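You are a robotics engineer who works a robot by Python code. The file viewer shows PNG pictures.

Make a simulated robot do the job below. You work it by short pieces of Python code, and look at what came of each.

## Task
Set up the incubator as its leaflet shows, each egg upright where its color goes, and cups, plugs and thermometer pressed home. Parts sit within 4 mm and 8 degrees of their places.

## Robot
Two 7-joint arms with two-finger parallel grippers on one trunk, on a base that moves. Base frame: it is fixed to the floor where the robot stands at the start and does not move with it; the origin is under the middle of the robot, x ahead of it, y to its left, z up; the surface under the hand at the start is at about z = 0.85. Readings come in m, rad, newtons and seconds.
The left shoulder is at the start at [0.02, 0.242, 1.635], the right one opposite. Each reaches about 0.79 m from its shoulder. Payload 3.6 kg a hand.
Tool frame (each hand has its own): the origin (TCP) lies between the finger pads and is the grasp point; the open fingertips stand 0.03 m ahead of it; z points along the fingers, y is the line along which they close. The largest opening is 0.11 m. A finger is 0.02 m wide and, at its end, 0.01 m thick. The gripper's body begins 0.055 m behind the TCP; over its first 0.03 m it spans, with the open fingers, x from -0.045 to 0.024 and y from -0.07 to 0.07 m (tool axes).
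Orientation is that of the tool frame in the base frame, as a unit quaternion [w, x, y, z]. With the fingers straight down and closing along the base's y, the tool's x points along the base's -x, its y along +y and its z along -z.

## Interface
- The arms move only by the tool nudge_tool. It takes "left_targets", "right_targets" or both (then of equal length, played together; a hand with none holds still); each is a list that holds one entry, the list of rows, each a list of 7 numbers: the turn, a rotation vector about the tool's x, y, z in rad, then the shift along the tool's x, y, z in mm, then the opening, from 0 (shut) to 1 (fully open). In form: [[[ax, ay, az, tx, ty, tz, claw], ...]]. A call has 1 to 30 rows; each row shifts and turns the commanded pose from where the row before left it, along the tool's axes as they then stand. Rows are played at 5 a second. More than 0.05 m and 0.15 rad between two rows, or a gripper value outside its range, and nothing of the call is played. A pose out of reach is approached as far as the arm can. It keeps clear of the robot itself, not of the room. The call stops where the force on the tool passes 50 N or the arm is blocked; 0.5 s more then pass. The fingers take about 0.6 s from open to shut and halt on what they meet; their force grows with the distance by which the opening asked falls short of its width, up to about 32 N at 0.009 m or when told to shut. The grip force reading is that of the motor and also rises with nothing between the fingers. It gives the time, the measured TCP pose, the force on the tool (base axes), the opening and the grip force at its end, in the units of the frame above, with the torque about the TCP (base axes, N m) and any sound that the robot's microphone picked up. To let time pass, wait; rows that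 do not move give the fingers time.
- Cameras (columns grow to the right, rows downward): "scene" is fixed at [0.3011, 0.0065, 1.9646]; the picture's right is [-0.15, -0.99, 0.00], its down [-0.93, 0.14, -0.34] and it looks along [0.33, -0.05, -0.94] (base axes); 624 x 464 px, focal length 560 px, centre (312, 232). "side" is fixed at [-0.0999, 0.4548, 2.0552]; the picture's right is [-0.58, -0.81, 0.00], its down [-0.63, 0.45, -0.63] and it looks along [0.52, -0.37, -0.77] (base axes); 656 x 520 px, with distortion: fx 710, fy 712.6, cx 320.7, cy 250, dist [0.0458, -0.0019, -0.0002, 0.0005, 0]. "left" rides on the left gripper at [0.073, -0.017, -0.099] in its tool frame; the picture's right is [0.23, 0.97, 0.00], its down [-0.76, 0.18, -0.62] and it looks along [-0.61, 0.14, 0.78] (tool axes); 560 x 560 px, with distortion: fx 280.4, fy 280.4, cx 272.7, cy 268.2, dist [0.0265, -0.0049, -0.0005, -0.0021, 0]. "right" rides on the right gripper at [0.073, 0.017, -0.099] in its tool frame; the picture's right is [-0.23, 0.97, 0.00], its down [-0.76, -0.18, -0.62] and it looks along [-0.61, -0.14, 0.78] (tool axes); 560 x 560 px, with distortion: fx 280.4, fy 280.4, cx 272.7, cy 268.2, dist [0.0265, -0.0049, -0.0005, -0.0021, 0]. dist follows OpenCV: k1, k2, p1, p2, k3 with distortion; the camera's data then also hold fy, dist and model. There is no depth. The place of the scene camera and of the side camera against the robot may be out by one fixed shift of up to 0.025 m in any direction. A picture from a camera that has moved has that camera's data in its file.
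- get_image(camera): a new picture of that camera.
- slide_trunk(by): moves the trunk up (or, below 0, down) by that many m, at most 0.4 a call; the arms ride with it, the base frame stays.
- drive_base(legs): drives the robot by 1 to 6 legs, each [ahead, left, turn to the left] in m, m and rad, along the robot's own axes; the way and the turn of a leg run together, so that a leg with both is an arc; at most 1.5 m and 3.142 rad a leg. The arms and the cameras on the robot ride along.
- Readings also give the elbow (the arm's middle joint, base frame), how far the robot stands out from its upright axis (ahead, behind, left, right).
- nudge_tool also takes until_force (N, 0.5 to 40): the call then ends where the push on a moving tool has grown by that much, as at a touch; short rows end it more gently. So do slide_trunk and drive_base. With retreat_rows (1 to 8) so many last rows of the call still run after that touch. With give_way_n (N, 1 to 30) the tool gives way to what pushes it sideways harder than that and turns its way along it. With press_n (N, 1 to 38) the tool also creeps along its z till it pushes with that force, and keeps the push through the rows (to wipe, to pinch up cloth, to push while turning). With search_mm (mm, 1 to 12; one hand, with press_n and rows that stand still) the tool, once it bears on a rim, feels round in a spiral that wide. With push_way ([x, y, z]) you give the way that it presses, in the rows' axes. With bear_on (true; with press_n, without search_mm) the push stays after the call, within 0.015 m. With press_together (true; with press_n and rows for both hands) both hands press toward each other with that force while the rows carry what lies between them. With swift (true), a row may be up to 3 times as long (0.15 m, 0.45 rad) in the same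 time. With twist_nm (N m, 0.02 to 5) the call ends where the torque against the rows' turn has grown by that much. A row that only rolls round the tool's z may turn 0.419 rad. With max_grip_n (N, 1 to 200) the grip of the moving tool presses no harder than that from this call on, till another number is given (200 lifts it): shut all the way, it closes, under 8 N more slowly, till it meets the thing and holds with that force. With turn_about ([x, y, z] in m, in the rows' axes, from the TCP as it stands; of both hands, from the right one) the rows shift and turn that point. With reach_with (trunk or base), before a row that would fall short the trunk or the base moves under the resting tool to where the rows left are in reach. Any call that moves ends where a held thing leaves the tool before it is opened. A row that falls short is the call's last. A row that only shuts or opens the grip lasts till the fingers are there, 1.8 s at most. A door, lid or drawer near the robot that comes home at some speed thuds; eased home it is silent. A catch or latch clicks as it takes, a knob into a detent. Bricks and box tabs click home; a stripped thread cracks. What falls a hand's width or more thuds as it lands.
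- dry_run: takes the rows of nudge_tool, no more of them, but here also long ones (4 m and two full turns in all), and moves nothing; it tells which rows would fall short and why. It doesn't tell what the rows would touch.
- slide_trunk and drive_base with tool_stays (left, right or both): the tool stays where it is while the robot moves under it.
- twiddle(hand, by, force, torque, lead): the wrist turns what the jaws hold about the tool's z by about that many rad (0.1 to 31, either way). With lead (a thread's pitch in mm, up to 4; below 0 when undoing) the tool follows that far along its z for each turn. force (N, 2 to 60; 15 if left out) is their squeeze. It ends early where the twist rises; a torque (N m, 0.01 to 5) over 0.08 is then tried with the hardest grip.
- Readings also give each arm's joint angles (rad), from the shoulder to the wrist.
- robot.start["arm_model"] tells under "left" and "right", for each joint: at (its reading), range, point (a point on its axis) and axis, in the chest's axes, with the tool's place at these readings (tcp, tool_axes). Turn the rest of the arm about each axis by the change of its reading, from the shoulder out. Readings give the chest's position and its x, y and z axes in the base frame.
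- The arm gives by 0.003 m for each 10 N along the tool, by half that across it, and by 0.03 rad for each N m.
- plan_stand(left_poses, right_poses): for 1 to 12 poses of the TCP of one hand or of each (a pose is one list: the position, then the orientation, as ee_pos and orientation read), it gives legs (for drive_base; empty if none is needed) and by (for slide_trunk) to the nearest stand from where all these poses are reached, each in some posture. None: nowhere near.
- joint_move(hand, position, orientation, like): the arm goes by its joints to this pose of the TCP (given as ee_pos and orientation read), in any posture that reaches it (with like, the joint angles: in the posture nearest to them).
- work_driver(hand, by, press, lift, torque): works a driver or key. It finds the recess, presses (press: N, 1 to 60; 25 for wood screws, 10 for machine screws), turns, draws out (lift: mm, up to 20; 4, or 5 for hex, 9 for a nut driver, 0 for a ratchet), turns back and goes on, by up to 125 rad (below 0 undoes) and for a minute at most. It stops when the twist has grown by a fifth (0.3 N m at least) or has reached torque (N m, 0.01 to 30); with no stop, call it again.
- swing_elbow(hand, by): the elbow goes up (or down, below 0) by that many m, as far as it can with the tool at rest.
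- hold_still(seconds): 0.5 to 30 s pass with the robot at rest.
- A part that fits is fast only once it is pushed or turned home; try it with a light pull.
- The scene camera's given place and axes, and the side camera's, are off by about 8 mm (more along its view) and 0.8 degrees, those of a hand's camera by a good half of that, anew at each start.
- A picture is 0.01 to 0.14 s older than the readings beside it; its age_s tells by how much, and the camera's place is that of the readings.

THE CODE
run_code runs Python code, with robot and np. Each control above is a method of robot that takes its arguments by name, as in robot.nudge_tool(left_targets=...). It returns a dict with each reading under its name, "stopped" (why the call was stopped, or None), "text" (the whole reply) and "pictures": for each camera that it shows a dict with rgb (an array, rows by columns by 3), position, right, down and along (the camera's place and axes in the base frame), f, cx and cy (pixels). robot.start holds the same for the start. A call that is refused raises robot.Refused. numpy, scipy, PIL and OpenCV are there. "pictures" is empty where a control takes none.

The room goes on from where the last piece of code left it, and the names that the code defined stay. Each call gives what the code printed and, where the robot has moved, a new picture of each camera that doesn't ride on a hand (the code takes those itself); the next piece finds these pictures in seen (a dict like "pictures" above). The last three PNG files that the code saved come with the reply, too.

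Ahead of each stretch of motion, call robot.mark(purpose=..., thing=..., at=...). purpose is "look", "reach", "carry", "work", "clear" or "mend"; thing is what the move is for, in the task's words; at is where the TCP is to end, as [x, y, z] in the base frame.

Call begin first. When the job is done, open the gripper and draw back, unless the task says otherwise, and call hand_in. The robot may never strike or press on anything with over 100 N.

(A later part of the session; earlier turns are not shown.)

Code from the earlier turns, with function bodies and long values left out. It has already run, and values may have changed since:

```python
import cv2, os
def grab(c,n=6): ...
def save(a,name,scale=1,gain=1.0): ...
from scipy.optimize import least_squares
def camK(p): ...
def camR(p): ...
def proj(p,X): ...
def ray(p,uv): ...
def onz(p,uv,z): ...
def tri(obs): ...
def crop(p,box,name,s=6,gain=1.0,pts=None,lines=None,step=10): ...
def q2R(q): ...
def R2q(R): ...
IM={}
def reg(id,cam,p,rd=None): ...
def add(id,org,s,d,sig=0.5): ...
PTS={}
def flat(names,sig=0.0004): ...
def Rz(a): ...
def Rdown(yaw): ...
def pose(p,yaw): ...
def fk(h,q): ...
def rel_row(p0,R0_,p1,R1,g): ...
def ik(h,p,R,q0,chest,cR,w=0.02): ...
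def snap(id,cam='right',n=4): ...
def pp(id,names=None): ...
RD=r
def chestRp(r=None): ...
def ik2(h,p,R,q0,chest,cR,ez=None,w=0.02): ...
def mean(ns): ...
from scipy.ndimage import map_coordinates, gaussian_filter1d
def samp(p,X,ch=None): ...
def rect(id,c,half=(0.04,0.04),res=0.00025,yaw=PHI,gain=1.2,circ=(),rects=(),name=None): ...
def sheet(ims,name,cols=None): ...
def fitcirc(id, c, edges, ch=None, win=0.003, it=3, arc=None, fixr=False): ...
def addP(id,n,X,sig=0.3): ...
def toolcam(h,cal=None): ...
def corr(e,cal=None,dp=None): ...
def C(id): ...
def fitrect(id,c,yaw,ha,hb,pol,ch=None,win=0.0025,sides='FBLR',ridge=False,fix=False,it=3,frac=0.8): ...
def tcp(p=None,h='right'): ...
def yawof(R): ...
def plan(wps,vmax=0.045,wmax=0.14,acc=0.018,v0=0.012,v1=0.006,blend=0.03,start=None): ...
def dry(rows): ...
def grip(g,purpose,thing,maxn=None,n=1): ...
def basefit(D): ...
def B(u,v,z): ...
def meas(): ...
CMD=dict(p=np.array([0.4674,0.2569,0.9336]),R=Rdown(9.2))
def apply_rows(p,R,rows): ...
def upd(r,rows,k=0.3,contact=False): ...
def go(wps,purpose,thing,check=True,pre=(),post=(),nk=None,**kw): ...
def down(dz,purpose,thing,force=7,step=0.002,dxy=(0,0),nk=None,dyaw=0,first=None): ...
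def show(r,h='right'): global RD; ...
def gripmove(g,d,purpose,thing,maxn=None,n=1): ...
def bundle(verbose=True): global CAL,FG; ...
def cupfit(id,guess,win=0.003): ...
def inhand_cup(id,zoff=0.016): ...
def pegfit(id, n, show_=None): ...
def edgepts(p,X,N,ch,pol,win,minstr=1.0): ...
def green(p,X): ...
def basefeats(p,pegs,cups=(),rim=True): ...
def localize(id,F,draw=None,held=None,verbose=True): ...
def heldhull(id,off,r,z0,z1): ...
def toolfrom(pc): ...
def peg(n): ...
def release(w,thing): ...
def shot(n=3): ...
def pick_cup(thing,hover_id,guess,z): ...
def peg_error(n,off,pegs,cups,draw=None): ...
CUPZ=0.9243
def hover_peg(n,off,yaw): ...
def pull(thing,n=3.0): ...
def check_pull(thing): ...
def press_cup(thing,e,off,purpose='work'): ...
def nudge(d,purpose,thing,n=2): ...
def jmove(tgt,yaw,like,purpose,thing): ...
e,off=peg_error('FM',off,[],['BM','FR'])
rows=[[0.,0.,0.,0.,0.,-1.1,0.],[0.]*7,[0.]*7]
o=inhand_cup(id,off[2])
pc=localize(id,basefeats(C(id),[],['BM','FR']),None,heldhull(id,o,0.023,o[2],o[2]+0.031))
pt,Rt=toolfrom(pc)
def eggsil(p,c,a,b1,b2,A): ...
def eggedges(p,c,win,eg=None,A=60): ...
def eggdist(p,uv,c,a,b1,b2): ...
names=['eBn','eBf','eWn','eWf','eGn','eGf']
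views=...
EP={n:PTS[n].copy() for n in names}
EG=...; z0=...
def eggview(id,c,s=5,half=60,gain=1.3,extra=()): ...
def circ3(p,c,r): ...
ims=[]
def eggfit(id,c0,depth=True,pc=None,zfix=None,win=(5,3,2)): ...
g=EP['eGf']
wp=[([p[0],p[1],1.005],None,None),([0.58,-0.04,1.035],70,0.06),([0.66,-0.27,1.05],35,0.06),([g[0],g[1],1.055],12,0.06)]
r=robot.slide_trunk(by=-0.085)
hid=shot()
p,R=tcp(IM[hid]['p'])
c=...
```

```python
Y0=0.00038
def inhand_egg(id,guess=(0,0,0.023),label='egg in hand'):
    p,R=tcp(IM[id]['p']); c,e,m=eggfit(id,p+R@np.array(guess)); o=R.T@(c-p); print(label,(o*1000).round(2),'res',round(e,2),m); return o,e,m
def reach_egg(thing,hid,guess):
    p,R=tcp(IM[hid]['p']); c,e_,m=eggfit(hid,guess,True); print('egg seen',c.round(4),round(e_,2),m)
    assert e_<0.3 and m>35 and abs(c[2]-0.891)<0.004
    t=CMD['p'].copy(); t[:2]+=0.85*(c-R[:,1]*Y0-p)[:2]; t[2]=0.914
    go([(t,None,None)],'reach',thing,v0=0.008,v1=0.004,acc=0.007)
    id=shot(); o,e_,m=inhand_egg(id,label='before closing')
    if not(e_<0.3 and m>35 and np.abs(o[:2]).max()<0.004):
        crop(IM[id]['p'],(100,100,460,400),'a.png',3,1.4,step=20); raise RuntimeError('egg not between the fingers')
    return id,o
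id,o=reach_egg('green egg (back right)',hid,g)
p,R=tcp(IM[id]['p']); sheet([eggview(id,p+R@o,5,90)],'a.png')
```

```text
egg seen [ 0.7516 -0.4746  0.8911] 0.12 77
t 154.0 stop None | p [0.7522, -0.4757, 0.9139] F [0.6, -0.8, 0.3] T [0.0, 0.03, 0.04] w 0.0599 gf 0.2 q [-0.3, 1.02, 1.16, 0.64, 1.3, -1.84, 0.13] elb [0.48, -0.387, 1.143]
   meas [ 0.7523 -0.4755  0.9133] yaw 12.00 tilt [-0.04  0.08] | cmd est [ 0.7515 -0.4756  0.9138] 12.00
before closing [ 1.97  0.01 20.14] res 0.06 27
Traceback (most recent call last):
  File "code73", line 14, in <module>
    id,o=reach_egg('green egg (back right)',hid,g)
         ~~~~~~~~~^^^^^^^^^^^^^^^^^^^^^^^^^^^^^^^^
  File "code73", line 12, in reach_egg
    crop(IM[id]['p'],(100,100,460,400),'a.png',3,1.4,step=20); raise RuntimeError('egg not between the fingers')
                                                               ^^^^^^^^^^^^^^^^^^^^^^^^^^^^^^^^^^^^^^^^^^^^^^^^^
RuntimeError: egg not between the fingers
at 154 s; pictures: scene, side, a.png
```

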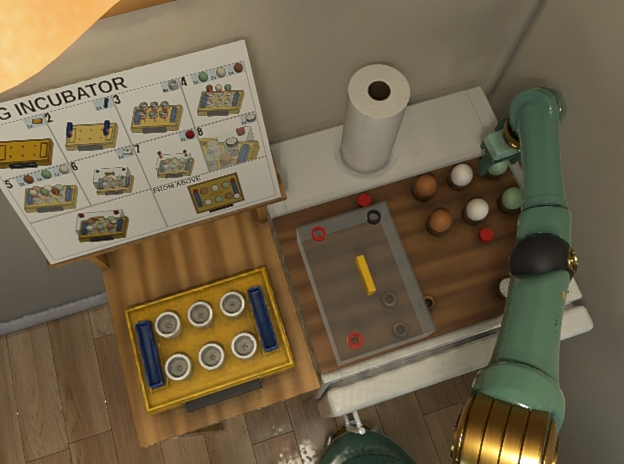

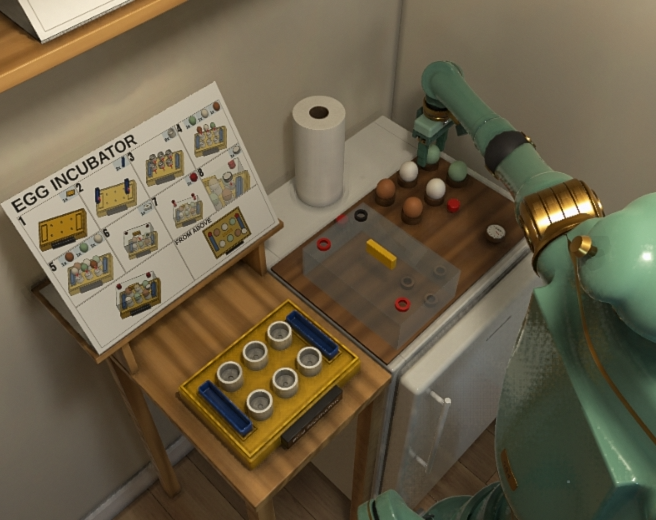

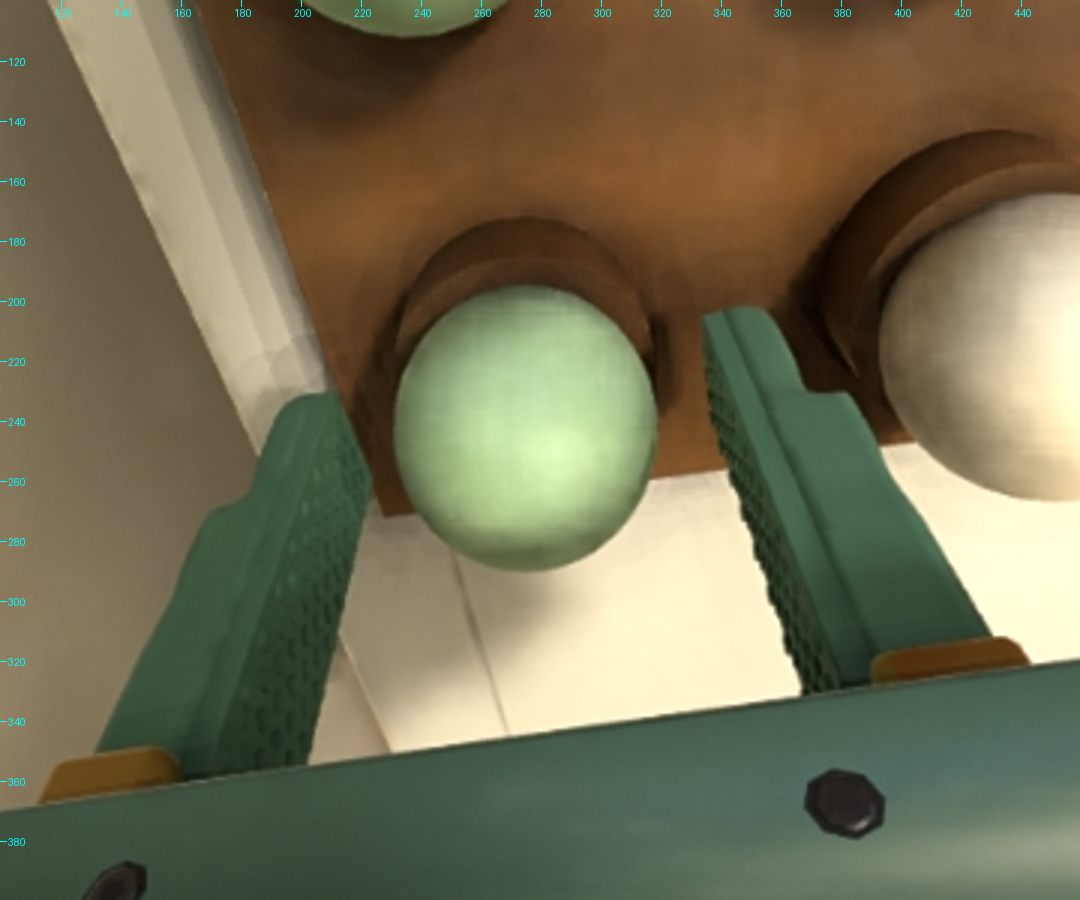

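```python
def fingerhulls(w):
    tc=toolcam('right'); H=[]
    for s in(-1,1):
        X=np.array([[x,Y0*0+s*y,z] for x in(-0.0103,0.0103) for y in(w/2+0.0003,w/2+0.019) for z in(-0.05,0.0305)])
        H.append(cv2.convexHull(proj(tc,X).astype(np.float32)))
    return H
def snap(id,cam='right',n=4):
    p=grab(cam,n); reg(id,cam,p,RD); IM[id]['w']=RD['right_grip_width']; return p
IM[id]['w']=RD['right_grip_width']
def eggfit(id,c0,depth=True,pc=None,win=(5,3,2),ret=None):
    p=pc or C(id); c=np.array(c0,float); H=fingerhulls(IM[id].get('w',0.06))
    for w in win:
        uv=eggedges(p,c,w,A=90)
        keep=np.array([all(cv2.pointPolygonTest(h,(float(q[0]),float(q[1])),True)<-2.5 for h in H) for q in uv])
        uv=uv[keep&(uv[:,1]<385-uv[:,0]*0.14-4)]
        if depth: f=lambda x:eggdist(p,uv,x,EG['a'],EG['b1'],EG['b2'])
        else: f=lambda x:np.r_[eggdist(p,uv,x,EG['a'],EG['b1'],EG['b2']),(x[2]-c0[2])*1e6]
        s=least_squares(f,c,loss='cauchy',f_scale=0.25,x_scale=0.001); c=s.x
    if ret is not None: ret.append((uv,s.fun))
    return c,np.median(np.abs(s.fun)),int((np.abs(s.fun)<0.4).sum())
o,e_,m=inhand_egg(id); p,R=tcp(IM[id]['p']); ret=[]; eggfit(id,p+R@o,ret=ret); print(ret[0][1].round(2))
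pc=C(id)
sheet([eggview(id,p+R@o,5,90,extra=[list(h[:,0])+[h[0,0]] for h in fingerhulls(0.06)]+[circ3(pc,p+R@o-[0,0,0.0135],0.0232)])],'a.png')
```

```text
egg in hand [ 1.29  0.21 22.38] res 0.09 19
[ 0.09 -0.16  0.16  0.13  0.09 -0.2   0.06 -0.21 -0.44  0.16  0.08 -0.34
  0.08 -0.44 -0.07  0.15 -0.12  0.07  0.11 -0.19]
at 154 s; pictures: a.png
```

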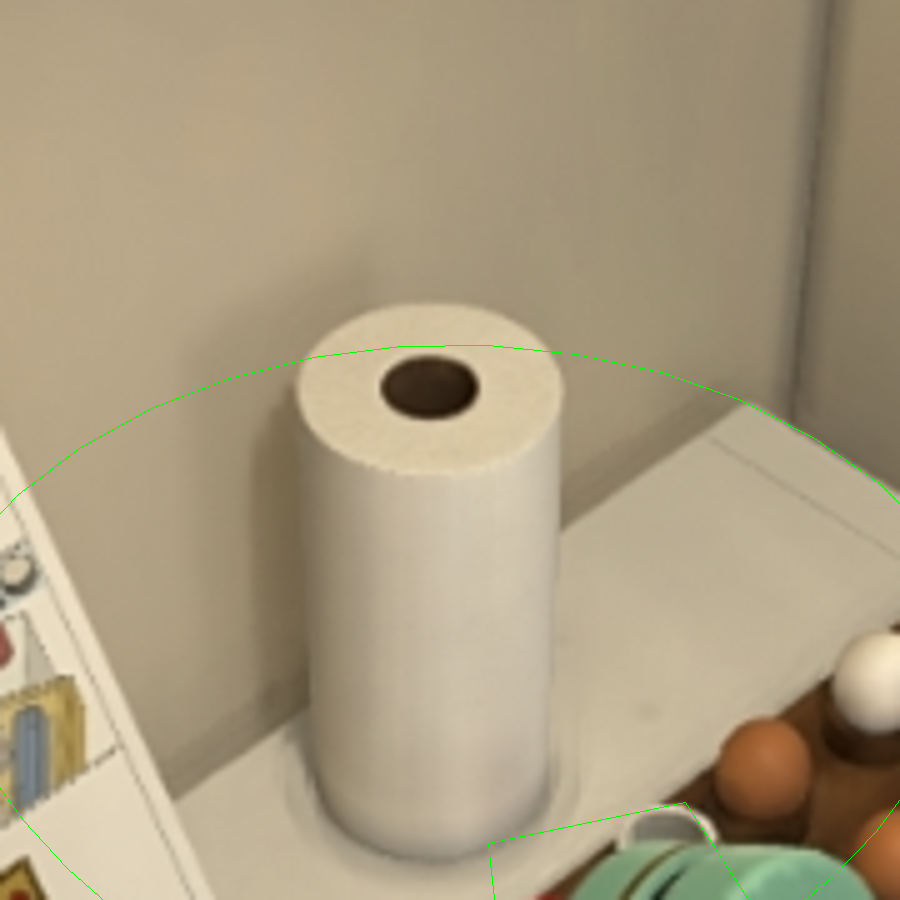

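```python
id=shot()
o,e_,m=inhand_egg(id); p,R=tcp(IM[id]['p']); ret=[]; eggfit(id,p+R@o,ret=ret); print(ret[0][1].round(2))
pc=C(id)
sheet([eggview(id,p+R@o,5,90,extra=[list(h[:,0])+[h[0,0]] for h in fingerhulls(0.06)]+[circ3(pc,p+R@o-[0,0,0.0135],0.0232)])],'a.png')
```

```text
egg in hand [ 0.43  0.19 22.74] res 0.1 87
[ 0.   -0.03  0.09 -0.78 -0.76  0.44  0.35  0.06  0.17  0.14  0.08  0.14
  0.06  0.07 -0.02  0.06 -0.02 -0.02 -0.1  -0.09 -0.02 -0.11 -0.18 -0.09
 -0.18 -0.19 -0.1  -0.09 -0.01 -0.02 -0.02 -0.11  0.06  0.07  0.15  0.14
  0.16  0.23  0.17  0.14  0.16  0.15  0.07  0.06  0.08  0.06 -0.1  -0.04
 -0.1  -0.04 -0.2  -0.13 -0.12 -0.22 -0.23 -0.2  -0.03 -0.11 -0.01 -0.04
 -0.01 -0.01 -0.12  0.07  0.1  -0.01  0.07  0.08  0.19  0.17  0.17  0.17
  0.1   0.35  0.16 -0.01 -0.01 -0.03 -0.1  -0.1  -0.12 -0.2  -0.13 -0.12
 -0.02 -0.03 -0.1  -0.13 -0.1   0.15]
at 154 s; pictures: a.png
```

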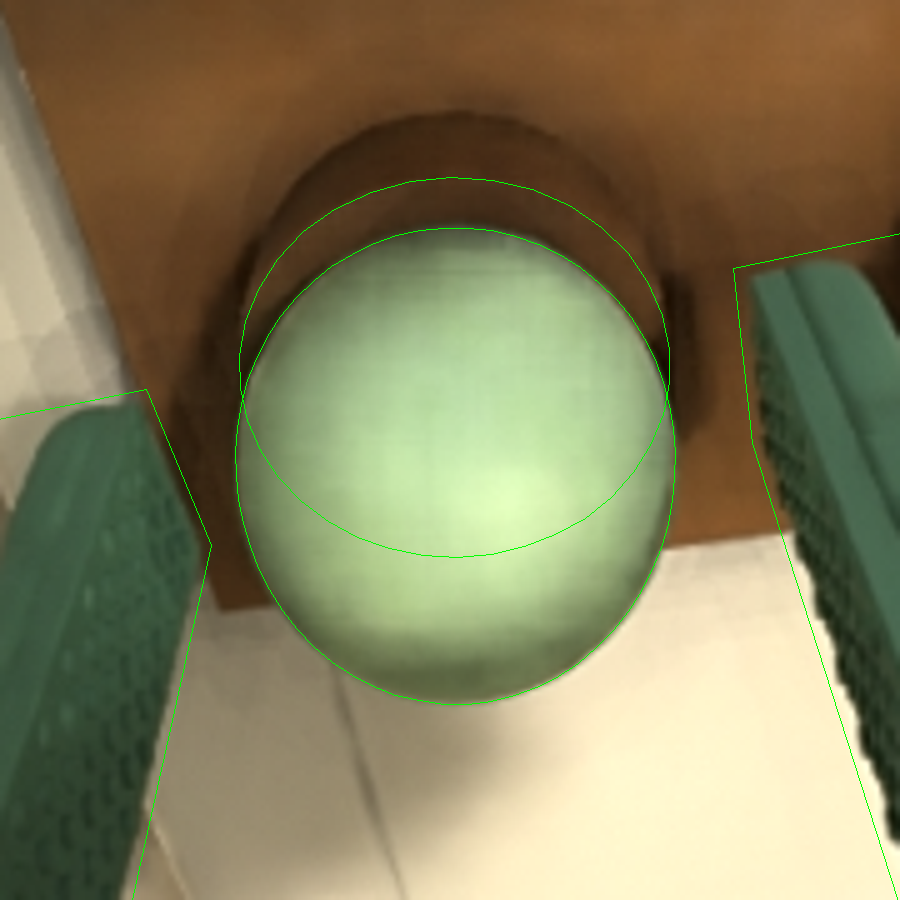

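```python
def grip_egg(thing,o):
    r=gripmove(0,None,'reach',thing,6)
    assert 0.039<r['right_grip_width']<0.047
    id=shot(); o2,e_,m=inhand_egg(id,o); return o2
EQ=CUPZ+0.0128
def hover_cup(n,off,yaw,gap=0.012):
    t=peg(n)-Rdown(yaw)@[off[0],off[1],0]; t[2]=EQ+off[2]+gap; return t
def egghull(id,o):
    p,R=tcp(IM[id]['p']); P,_=eggsil(corr(IM[id]),p+R@o,EG['a'],EG['b1'],EG['b2'],40); return P.astype(np.float32).reshape(-1,1,2)
def cup_error(n,off,cups,draw=None):
    id=shot(); o,e_,m=inhand_egg(id,off)
    if np.linalg.norm(o-off)<0.0015: o=(o+off)/2
    else: print('in-hand changed!')
    pc=localize(id,basefeats(C(id),[],cups),draw,egghull(id,o))
    pt,Rt=toolfrom(pc); e=(pt+Rt@o)-np.r_[peg(n)[:2],EQ]; print('egg - seat mm',(e*1000).round(2)); return e,o,id
off=grip_egg('green egg (back right)',o)
yaw=95; t=hover_cup('BR',off,yaw); p=CMD['p']
wp=[([p[0],p[1],0.99],None,None),([0.66,-0.27,1.03],40,None),([0.6,-0.04,1.03],72,None),([t[0],t[1],1.015],yaw,None),(t,yaw,None)]
r=go(wp,'carry','green egg (back right)',acc=0.012,v0=0.008)
e,off,id=cup_error('BR',off,['BR','FR','FM'],'a.png')
```

```text
t 155.8 stop None | p [0.7521, -0.4759, 0.914] F [1.8, -0.7, 1.5] T [0.02, -0.07, 0.01] w 0.0414 gf 5.6 q [-0.3, 1.02, 1.16, 0.64, 1.3, -1.84, 0.13] elb [0.48, -0.387, 1.143]
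   right_mean force : [0.07, 0.08, 0.14]
   meas [ 0.7522 -0.4757  0.9134] yaw 11.99 tilt [-0.05  0.15] | cmd est [ 0.7517 -0.4756  0.9137] 12.00
egg in hand [ 0.33  0.36 22.94] res 0.06 61
t 160.2 stop None | p [0.5368, 0.1004, 0.9716] F [-0.5, 0.6, -0.9] T [-0.04, 0.02, 0.0] w 0.0409 gf 6.0 q [0.7, 0.78, -0.53, 1.68, 1.83, -2.34, 0.76] elb [0.509, -0.179, 1.101]
   meas [0.5372 0.1006 0.9717] yaw 94.94 tilt [-0.11 -0.02] | cmd est [0.5355 0.0992 0.9719] 94.98
egg in hand [-0.04  0.35 23.23] res 0.08 56
loc right52 [-1.54  1.48  0.72] [-0.14  0.14 -0.09] {np.str_('cupBR'): (29, 0.01), np.str_('cupFM'): (72, -0.0), np.str_('cupFR'): (72, 0.0), np.str_('rimBhi'): (24, -0.01), np.str_('rimBho'): (23, -0.1), np.str_('rimFhi'): (34, 0.02), np.str_('rimFho'): (34, -0.19), np.str_('rimRhi'): (19, 0.3), np.str_('rimRho'): (16, -0.2)}
egg - seat mm [ 1.13  3.51 12.05]
at 160 s; pictures: scene, side, a.png
```

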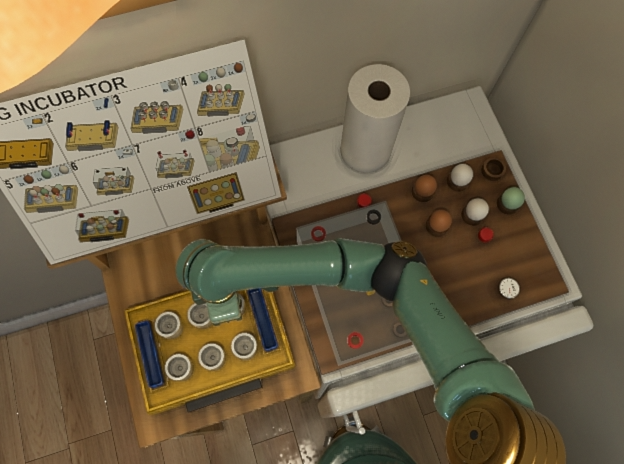

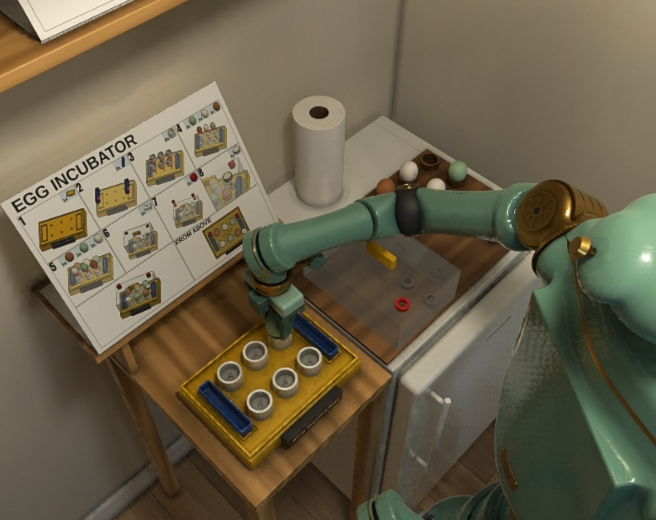

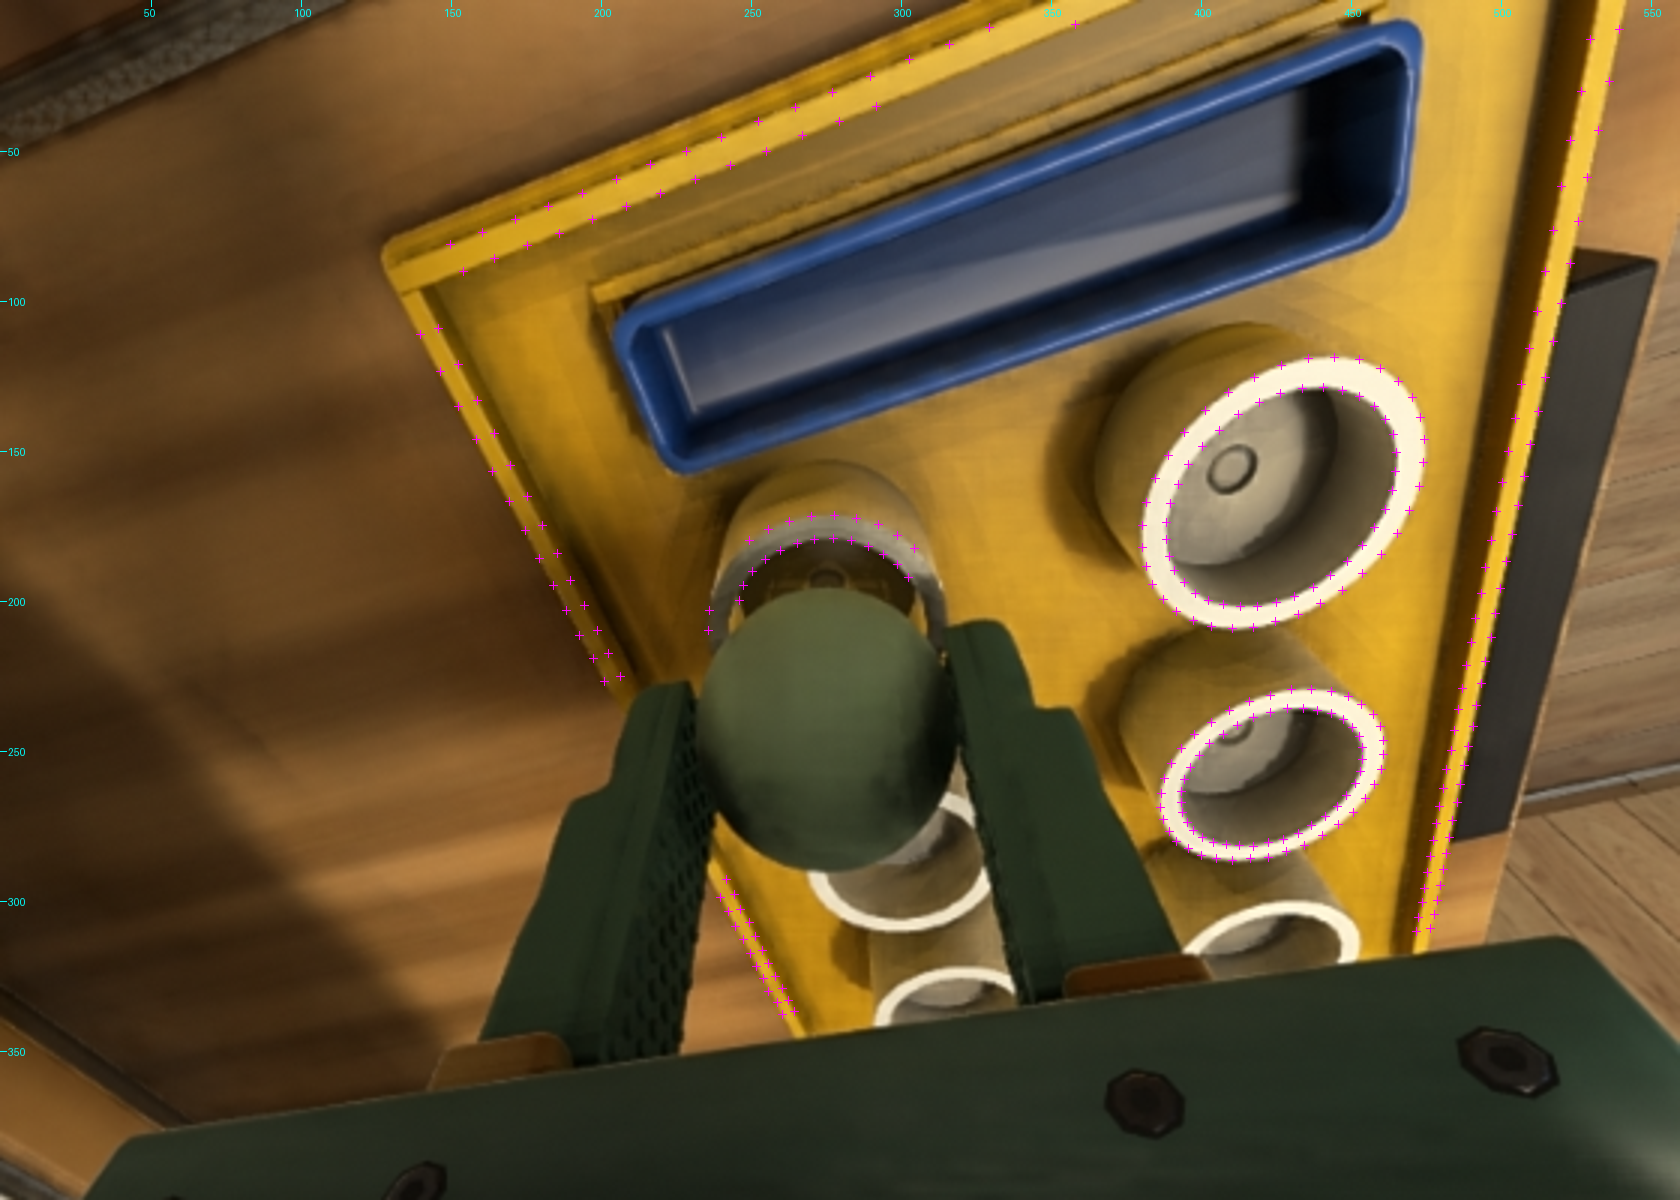

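```python
th_='green egg (back right)'
nudge([-0.85*e[0],-0.85*e[1],-(e[2]-0.005)],'carry',th_,n=2)
e,off,id=cup_error('BR',off,['BR','FR','FM'])
assert np.linalg.norm(e[:2])<0.002
r=down(e[2]+0.003,'carry',th_,force=2.5,step=0.001,dxy=-0.85*e[:2])
e,o2,id=cup_error('BR',off,['BR','FR','FM'])
crop(IM[id]['p'],(190,150,360,310),'a.png',6,1.8)
```

```text
t 161.1 stop None | p [0.5349, 0.0964, 0.9636] F [-0.1, -0.2, 0.5] T [-0.01, 0.0, -0.04] w 0.0409 gf 6.4 q [0.67, 0.78, -0.52, 1.69, 1.8, -2.32, 0.75] elb [0.507, -0.186, 1.101]
   meas [0.5343 0.0972 0.9638] yaw 94.90 tilt [-0.09  0.03] | cmd est [0.5345 0.0965 0.9645] 94.96
egg in hand [-0.18  0.29 23.39] res 0.09 58
loc right53 [0.26 0.14 0.8 ] [-0.06  0.04 -0.03] {np.str_('cupFM'): (72, 0.01), np.str_('cupFR'): (72, 0.0), np.str_('rimBhi'): (21, -0.0), np.str_('rimBho'): (20, -0.1), np.str_('rimFhi'): (33, 0.01), np.str_('rimFho'): (33, -0.2), np.str_('rimRhi'): (20, 0.31), np.str_('rimRho'): (18, -0.09)}
egg - seat mm [-0.92 -0.26  4.32]
t 163.1 stop stopped in row 8 (right hand): the force on the tool changed by as much as was asked; the  | p [0.5364, 0.0972, 0.9585] F [0.2, 0.5, 1.0] T [-0.02, 0.0, -0.06] w 0.0409 gf 5.8 q [0.65, 0.76, -0.5, 1.67, 1.78, -2.32, 0.73] elb [0.501, -0.183, 1.086]
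   meas [0.535  0.0977 0.9583] yaw 94.89 tilt [-0.07  0.02] | cmd est [0.5352 0.0968 0.9583] 94.96
egg in hand [-0.38  0.26 23.56] res 0.08 58
loc right54 [1.24 0.6  0.63] [-0.09  0.05 -0.07] {np.str_('cupBR'): (5, 0.62), np.str_('cupFM'): (72, 0.01), np.str_('cupFR'): (72, 0.0), np.str_('rimBhi'): (21, -0.0), np.str_('rimBho'): (18, -0.11), np.str_('rimFhi'): (31, 0.0), np.str_('rimFho'): (29, -0.21), np.str_('rimRhi'): (20, 0.32), np.str_('rimRho'): (18, -0.18)}
egg - seat mm [ 0.14  0.4  -1.85]
at 163 s; pictures: scene, side, a.png
```

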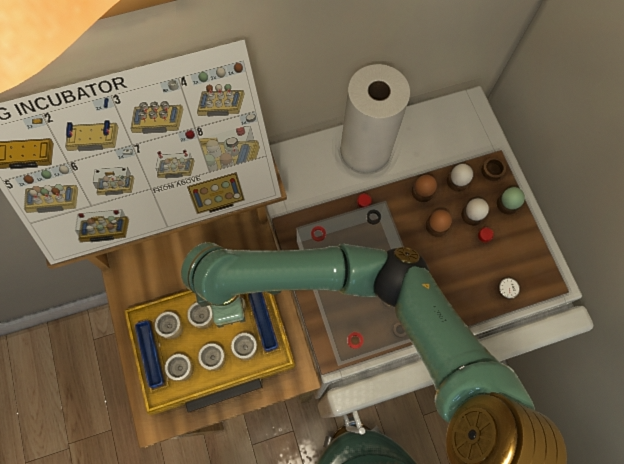

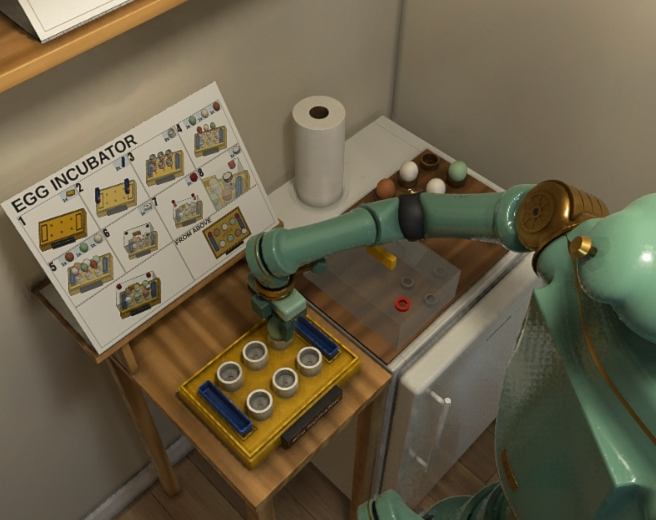

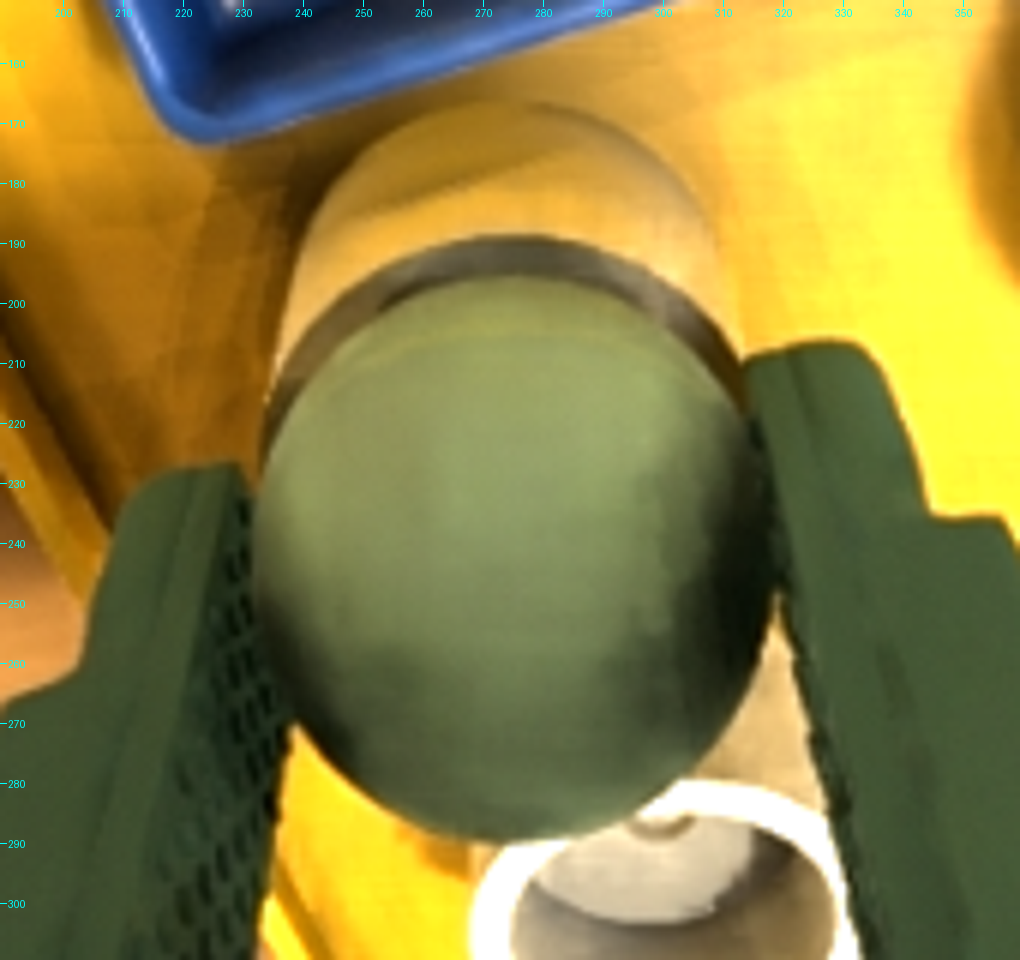

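```python
EQ=0.9353
def let_egg(thing,n,off,cups):
    release(0.056,thing)
    id=shot(); o,e_,m=inhand_egg(id,off,'after release')
    pc=localize(id,basefeats(C(id),[],cups),None,egghull(id,o),verbose=False)
    pt,Rt=toolfrom(pc); e=(pt+Rt@o)-np.r_[peg(n)[:2],EQ]; print('egg - seat mm',(e*1000).round(2)); return id,o
id,o=let_egg(th_,'BR',o2,['FR','FM'])
p,R=tcp(IM[id]['p']); sheet([eggview(id,p+R@o,5,80,1.8)],'b.png')
g=EP['eWf']; p=CMD['p']
wp=[([p[0],p[1],1.02],None,None),([0.6,-0.04,1.03],72,0.06),([0.66,-0.27,1.02],35,0.06),([g[0],g[1],0.995],15,0.06),([g[0],g[1],0.968],15,0.06)]
r=go(wp,'reach','white egg (back middle)')
hid=shot(); crop(IM[hid]['p'],(0,0,560,400),'a.png',2,1.2,step=20)
```

```text
t 163.8 stop None | p [0.5367, 0.0967, 0.9583] F [-0.4, -0.6, 0.5] T [0.01, 0.04, -0.02] w 0.056 gf 0.2 q [0.65, 0.76, -0.5, 1.67, 1.78, -2.32, 0.73] elb [0.501, -0.183, 1.086]
   right_mean force : [0.03, 0.43, 0.14]
after release [-0.91  0.41 23.64] res 0.09 86
egg - seat mm [ 0.16  0.39 -0.68]
t 167.7 stop None | p [0.7387, -0.3949, 0.9704] F [0.1, 0.4, -0.4] T [0.01, -0.03, -0.01] w 0.0593 gf 0.1 q [0.67, 1.88, -1.58, 1.18, 2.62, -1.02, 0.1] elb [0.508, -0.396, 1.332]
   meas [ 0.7391 -0.3953  0.9701] yaw 15.17 tilt [-0.25 -0.04] | cmd est [ 0.739  -0.3963  0.9686] 15.05
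at 168 s; pictures: scene, side, b.png, a.png
```

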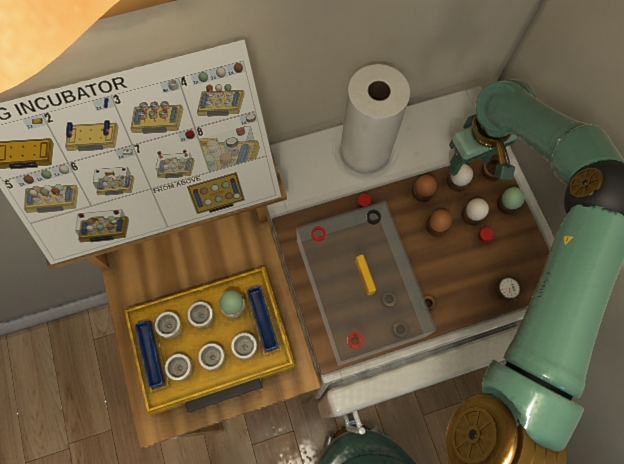

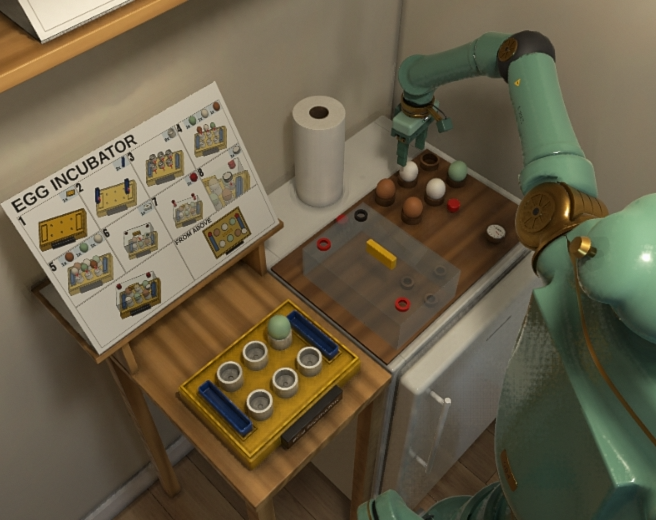

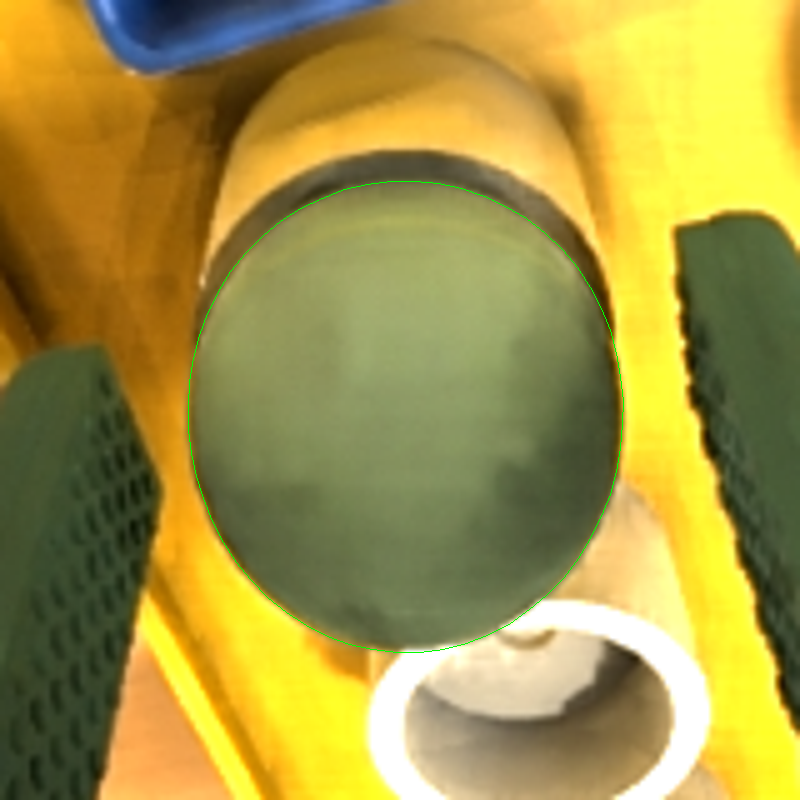

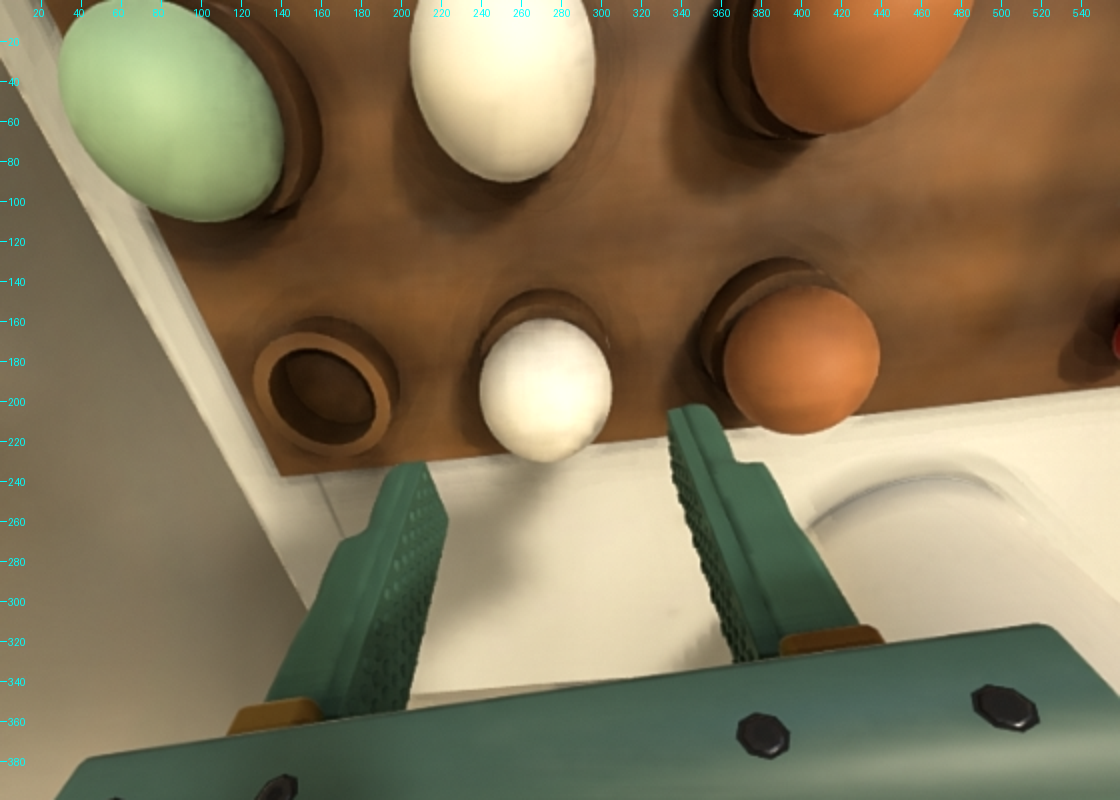

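```python
def centre_and_grip(thing,hid,g):
    id,o=reach_egg(thing,hid,g)
    if abs(o[1]-Y0)>0.0007:
        nudge(CMD['R'][:,1]*(o[1]-Y0),'reach',thing,n=1)
        id=shot(); o,e_,m=inhand_egg(id,o,'before closing')
    return grip_egg(thing,o)
def hover_cup(n,off,yaw,gap=0.007):
    t=peg(n)-Rdown(yaw)@[off[0],off[1],0]+[0,-0.0015,0]; t[2]=EQ+off[2]+gap; return t
th_='white egg (back middle)'
off=centre_and_grip(th_,hid,g)
yaw=95; t=hover_cup('BM',off,yaw); p=CMD['p']
wp=[([p[0],p[1],0.99],None,None),([0.665,-0.26,1.03],40,None),([0.6,-0.04,1.032],72,None),([t[0],t[1],1.03],yaw,None),(t,yaw,None)]
r=go(wp,'carry',th_,acc=0.012,v0=0.008,v1=0.005,blend=0.025)
e,off,id=cup_error('BM',off,['FR','FM','FL'],'a.png')
```

```text
egg seen [ 0.7395 -0.3969  0.8904] 0.1 87
t 168.9 stop None | p [0.7396, -0.399, 0.9135] F [-0.4, -0.3, 0.2] T [0.03, -0.01, -0.02] w 0.0593 gf 0.2 q [0.69, 1.74, -1.72, 1.07, 2.7, -0.91, -0.01] elb [0.519, -0.383, 1.291]
   meas [ 0.7398 -0.3993  0.9137] yaw 14.82 tilt [ 0.08 -0.23] | cmd est [ 0.7393 -0.398   0.9139] 14.98
before closing [-0.32  3.07 22.92] res 0.11 79
t 169.7 stop None | p [0.7386, -0.397, 0.9142] F [0.2, 0.0, -0.4] T [0.0, -0.03, -0.01] w 0.0593 gf 0.0 q [0.68, 1.75, -1.71, 1.08, 2.68, -0.9, 0.01] elb [0.518, -0.384, 1.293]
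   meas [ 0.7384 -0.3966  0.9139] yaw 14.70 tilt [ 0.27 -0.34] | cmd est [ 0.7385 -0.3958  0.9139] 14.90
before closing [-0.72  0.36 23.06] res 0.1 81
t 171.4 stop None | p [0.7388, -0.3959, 0.9135] F [1.9, -0.6, 1.8] T [0.02, 0.01, -0.03] w 0.0416 gf 8.3 q [0.68, 1.75, -1.71, 1.08, 2.68, -0.9, 0.01] elb [0.518, -0.384, 1.293]
   right_mean force : [0.17, -0.08, 0.02]
   meas [ 0.7389 -0.3958  0.9135] yaw 14.80 tilt [ 0.24 -0.36] | cmd est [ 0.7386 -0.3958  0.9138] 14.87
egg in hand [-0.09  0.4  23.59] res 0.06 56
t 176.0 stop None | p [0.524, 0.1559, 0.9671] F [0.5, 1.0, -0.8] T [0.01, 0.01, -0.02] w 0.0416 gf 8.1 q [0.84, 0.64, -0.63, 1.5, 1.74, -2.3, 0.73] elb [0.495, -0.128, 1.102]
   meas [0.524  0.1564 0.9679] yaw 95.00 tilt [-0.22  0.38] | cmd est [0.5247 0.1568 0.9665] 95.00
egg in hand [ 0.01  0.28 23.81] res 0.07 60
loc right60 [-0.71  0.38  0.13] [-0.1   0.08 -0.06] {np.str_('cupFL'): (60, -0.0), np.str_('cupFM'): (72, 0.0), np.str_('cupFR'): (45, -0.0), np.str_('rimBhi'): (28, -0.0), np.str_('rimBho'): (29, -0.1), np.str_('rimFhi'): (30, 0.1), np.str_('rimFho'): (30, -0.2), np.str_('rimLhi'): (6, 0.02), np.str_('rimLho'): (3, -0.1)}
egg - seat mm [-1.89 -1.35  9.72]
at 176 s; pictures: scene, side, a.png
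```

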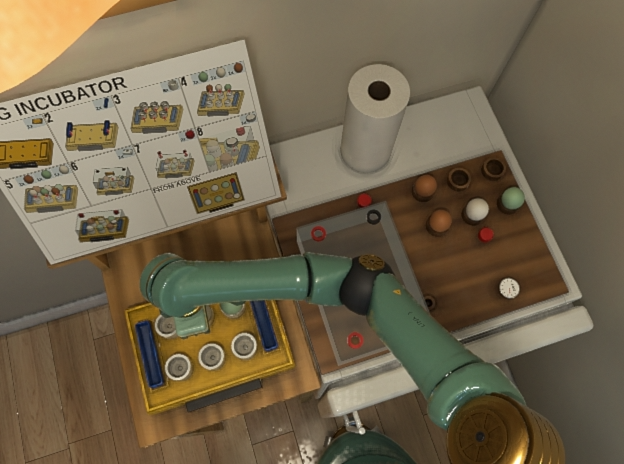

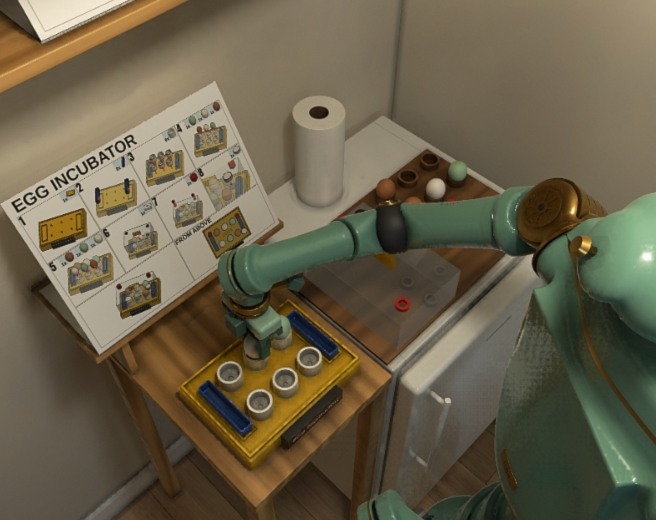

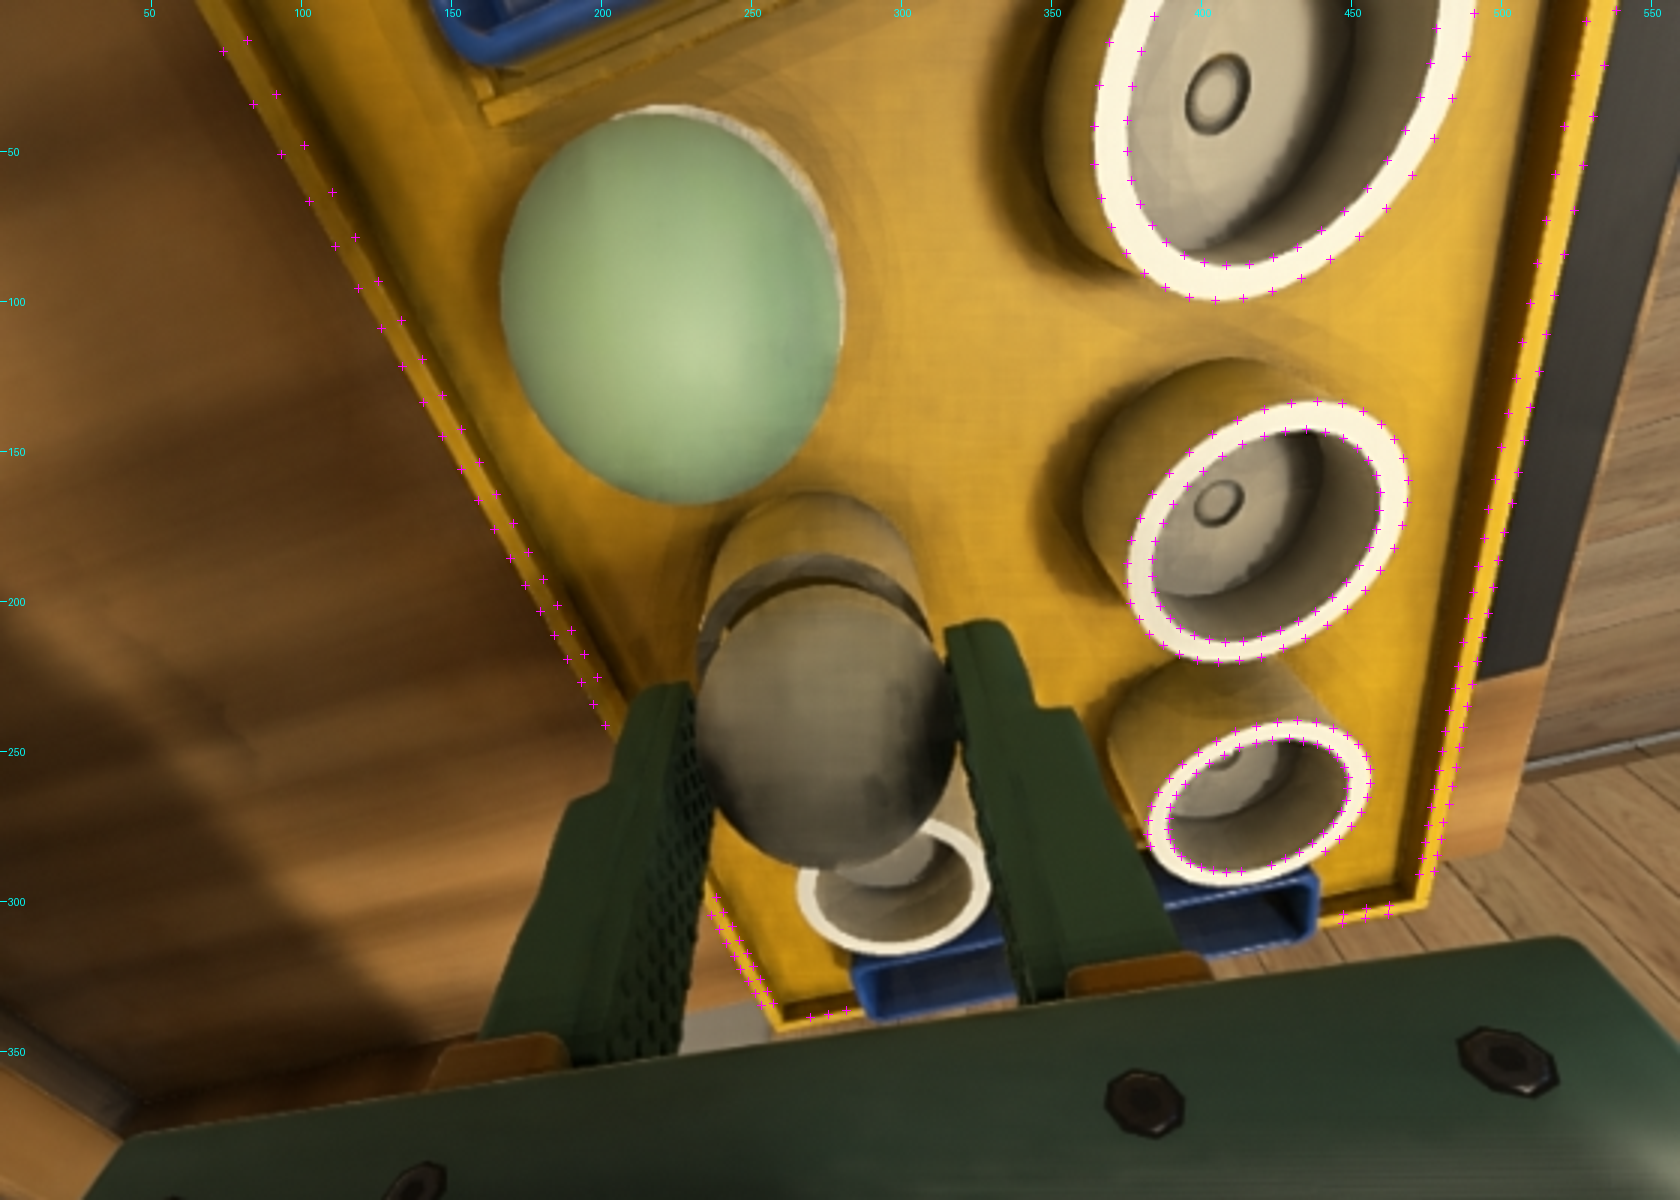

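```python
def set_egg(thing,n,e,off,cups):
    if np.linalg.norm(e[:2])>0.0012:
        nudge([-0.85*e[0],-0.85*e[1],-max(0.001,e[2]-0.0045)],'carry',thing,n=2)
        e,off,id=cup_error(n,off,cups)
    assert np.linalg.norm(e[:2])<0.002
    r=down(e[2]+0.0035,'carry',thing,force=2.5,step=0.001,dxy=-0.8*e[:2])
    e,o2,id=cup_error(n,off,cups)
    if not(np.linalg.norm(e[:2])<0.001 and abs(e[2])<0.0013): 
        crop(IM[id]['p'],(190,150,360,310),'a.png',6,1.8); raise RuntimeError('not seated')
    return let_egg(thing,n,o2,cups)
id,o=set_egg(th_,'BM',e,off,['FR','FM','FL'])
p,R=tcp(IM[id]['p']); sheet([eggview(id,p+R@o,5,80,1.8)],'b.png')
g=EP['eBf']; p=CMD['p']
wp=[([p[0],p[1],1.03],None,None),([0.6,-0.04,1.03],65,0.06),([0.66,-0.24,1.02],20,0.06),([g[0]-0.005,g[1],0.995],5,0.06),([g[0],g[1],0.968],5,0.06)]
r=go(wp,'reach','brown egg (back left)',blend=0.025)
hid=shot(); crop(IM[hid]['p'],(0,0,560,400),'a.png',2,1.2,step=20)
```

```text
t 176.8 stop None | p [0.5262, 0.1576, 0.9624] F [0.1, -0.5, -0.1] T [0.0, -0.02, 0.01] w 0.0416 gf 8.2 q [0.83, 0.63, -0.63, 1.48, 1.71, -2.28, 0.7] elb [0.492, -0.126, 1.102]
   meas [0.5256 0.1578 0.9622] yaw 94.98 tilt [0.14 0.17] | cmd est [0.5261 0.1579 0.9616] 95.00
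egg in hand [-0.13  0.35 23.91] res 0.09 61
loc right61 [0.49 1.39 1.14] [-0.05  0.03 -0.04] {np.str_('cupFL'): (61, 0.01), np.str_('cupFM'): (72, 0.01), np.str_('cupFR'): (42, -0.01), np.str_('rimBhi'): (28, -0.0), np.str_('rimBho'): (29, -0.0), np.str_('rimFhi'): (29, 0.11), np.str_('rimFho'): (29, -0.19), np.str_('rimLhi'): (3, -0.22), np.str_('rimLho'): (3, -0.12)}
egg - seat mm [0.58 0.87 3.99]
t 178.6 stop stopped in row 7 (right hand): the force on the tool changed by as much as was asked; the  | p [0.5258, 0.1576, 0.9596] F [-0.4, 0.1, -0.9] T [-0.01, 0.04, 0.04] w 0.0416 gf 8.2 q [0.83, 0.63, -0.63, 1.48, 1.7, -2.27, 0.7] elb [0.494, -0.126, 1.103]
   meas [0.5258 0.158  0.9601] yaw 95.08 tilt [0.18 0.23] | cmd est [0.5257 0.1572 0.9601] 95.00
egg in hand [-0.28  0.31 24.05] res 0.07 62
loc right62 [-0.28  0.46  0.18] [-0.16  0.07 -0.03] {np.str_('cupFL'): (60, 0.0), np.str_('cupFM'): (72, 0.0), np.str_('cupFR'): (42, 0.0), np.str_('rimBhi'): (27, 0.0), np.str_('rimBho'): (28, -0.09), np.str_('rimFhi'): (29, 0.1), np.str_('rimFho'): (28, -0.2), np.str_('rimLhi'): (3, -0.2)}
egg - seat mm [0.44 0.27 1.33]
Traceback (most recent call last):
  File "code80", line 12, in <module>
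    id,o=set_egg(th_,'BM',e,off,['FR','FM','FL'])
         ~~~~~~~^^^^^^^^^^^^^^^^^^^^^^^^^^^^^^^^^
  File "code80", line 10, in set_egg
    crop(IM[id]['p'],(190,150,360,310),'a.png',6,1.8); raise RuntimeError('not seated')
                                                       ^^^^^^^^^^^^^^^^^^^^^^^^^^^^^^^^
RuntimeError: not seated
at 179 s; pictures: scene, side, a.png
```

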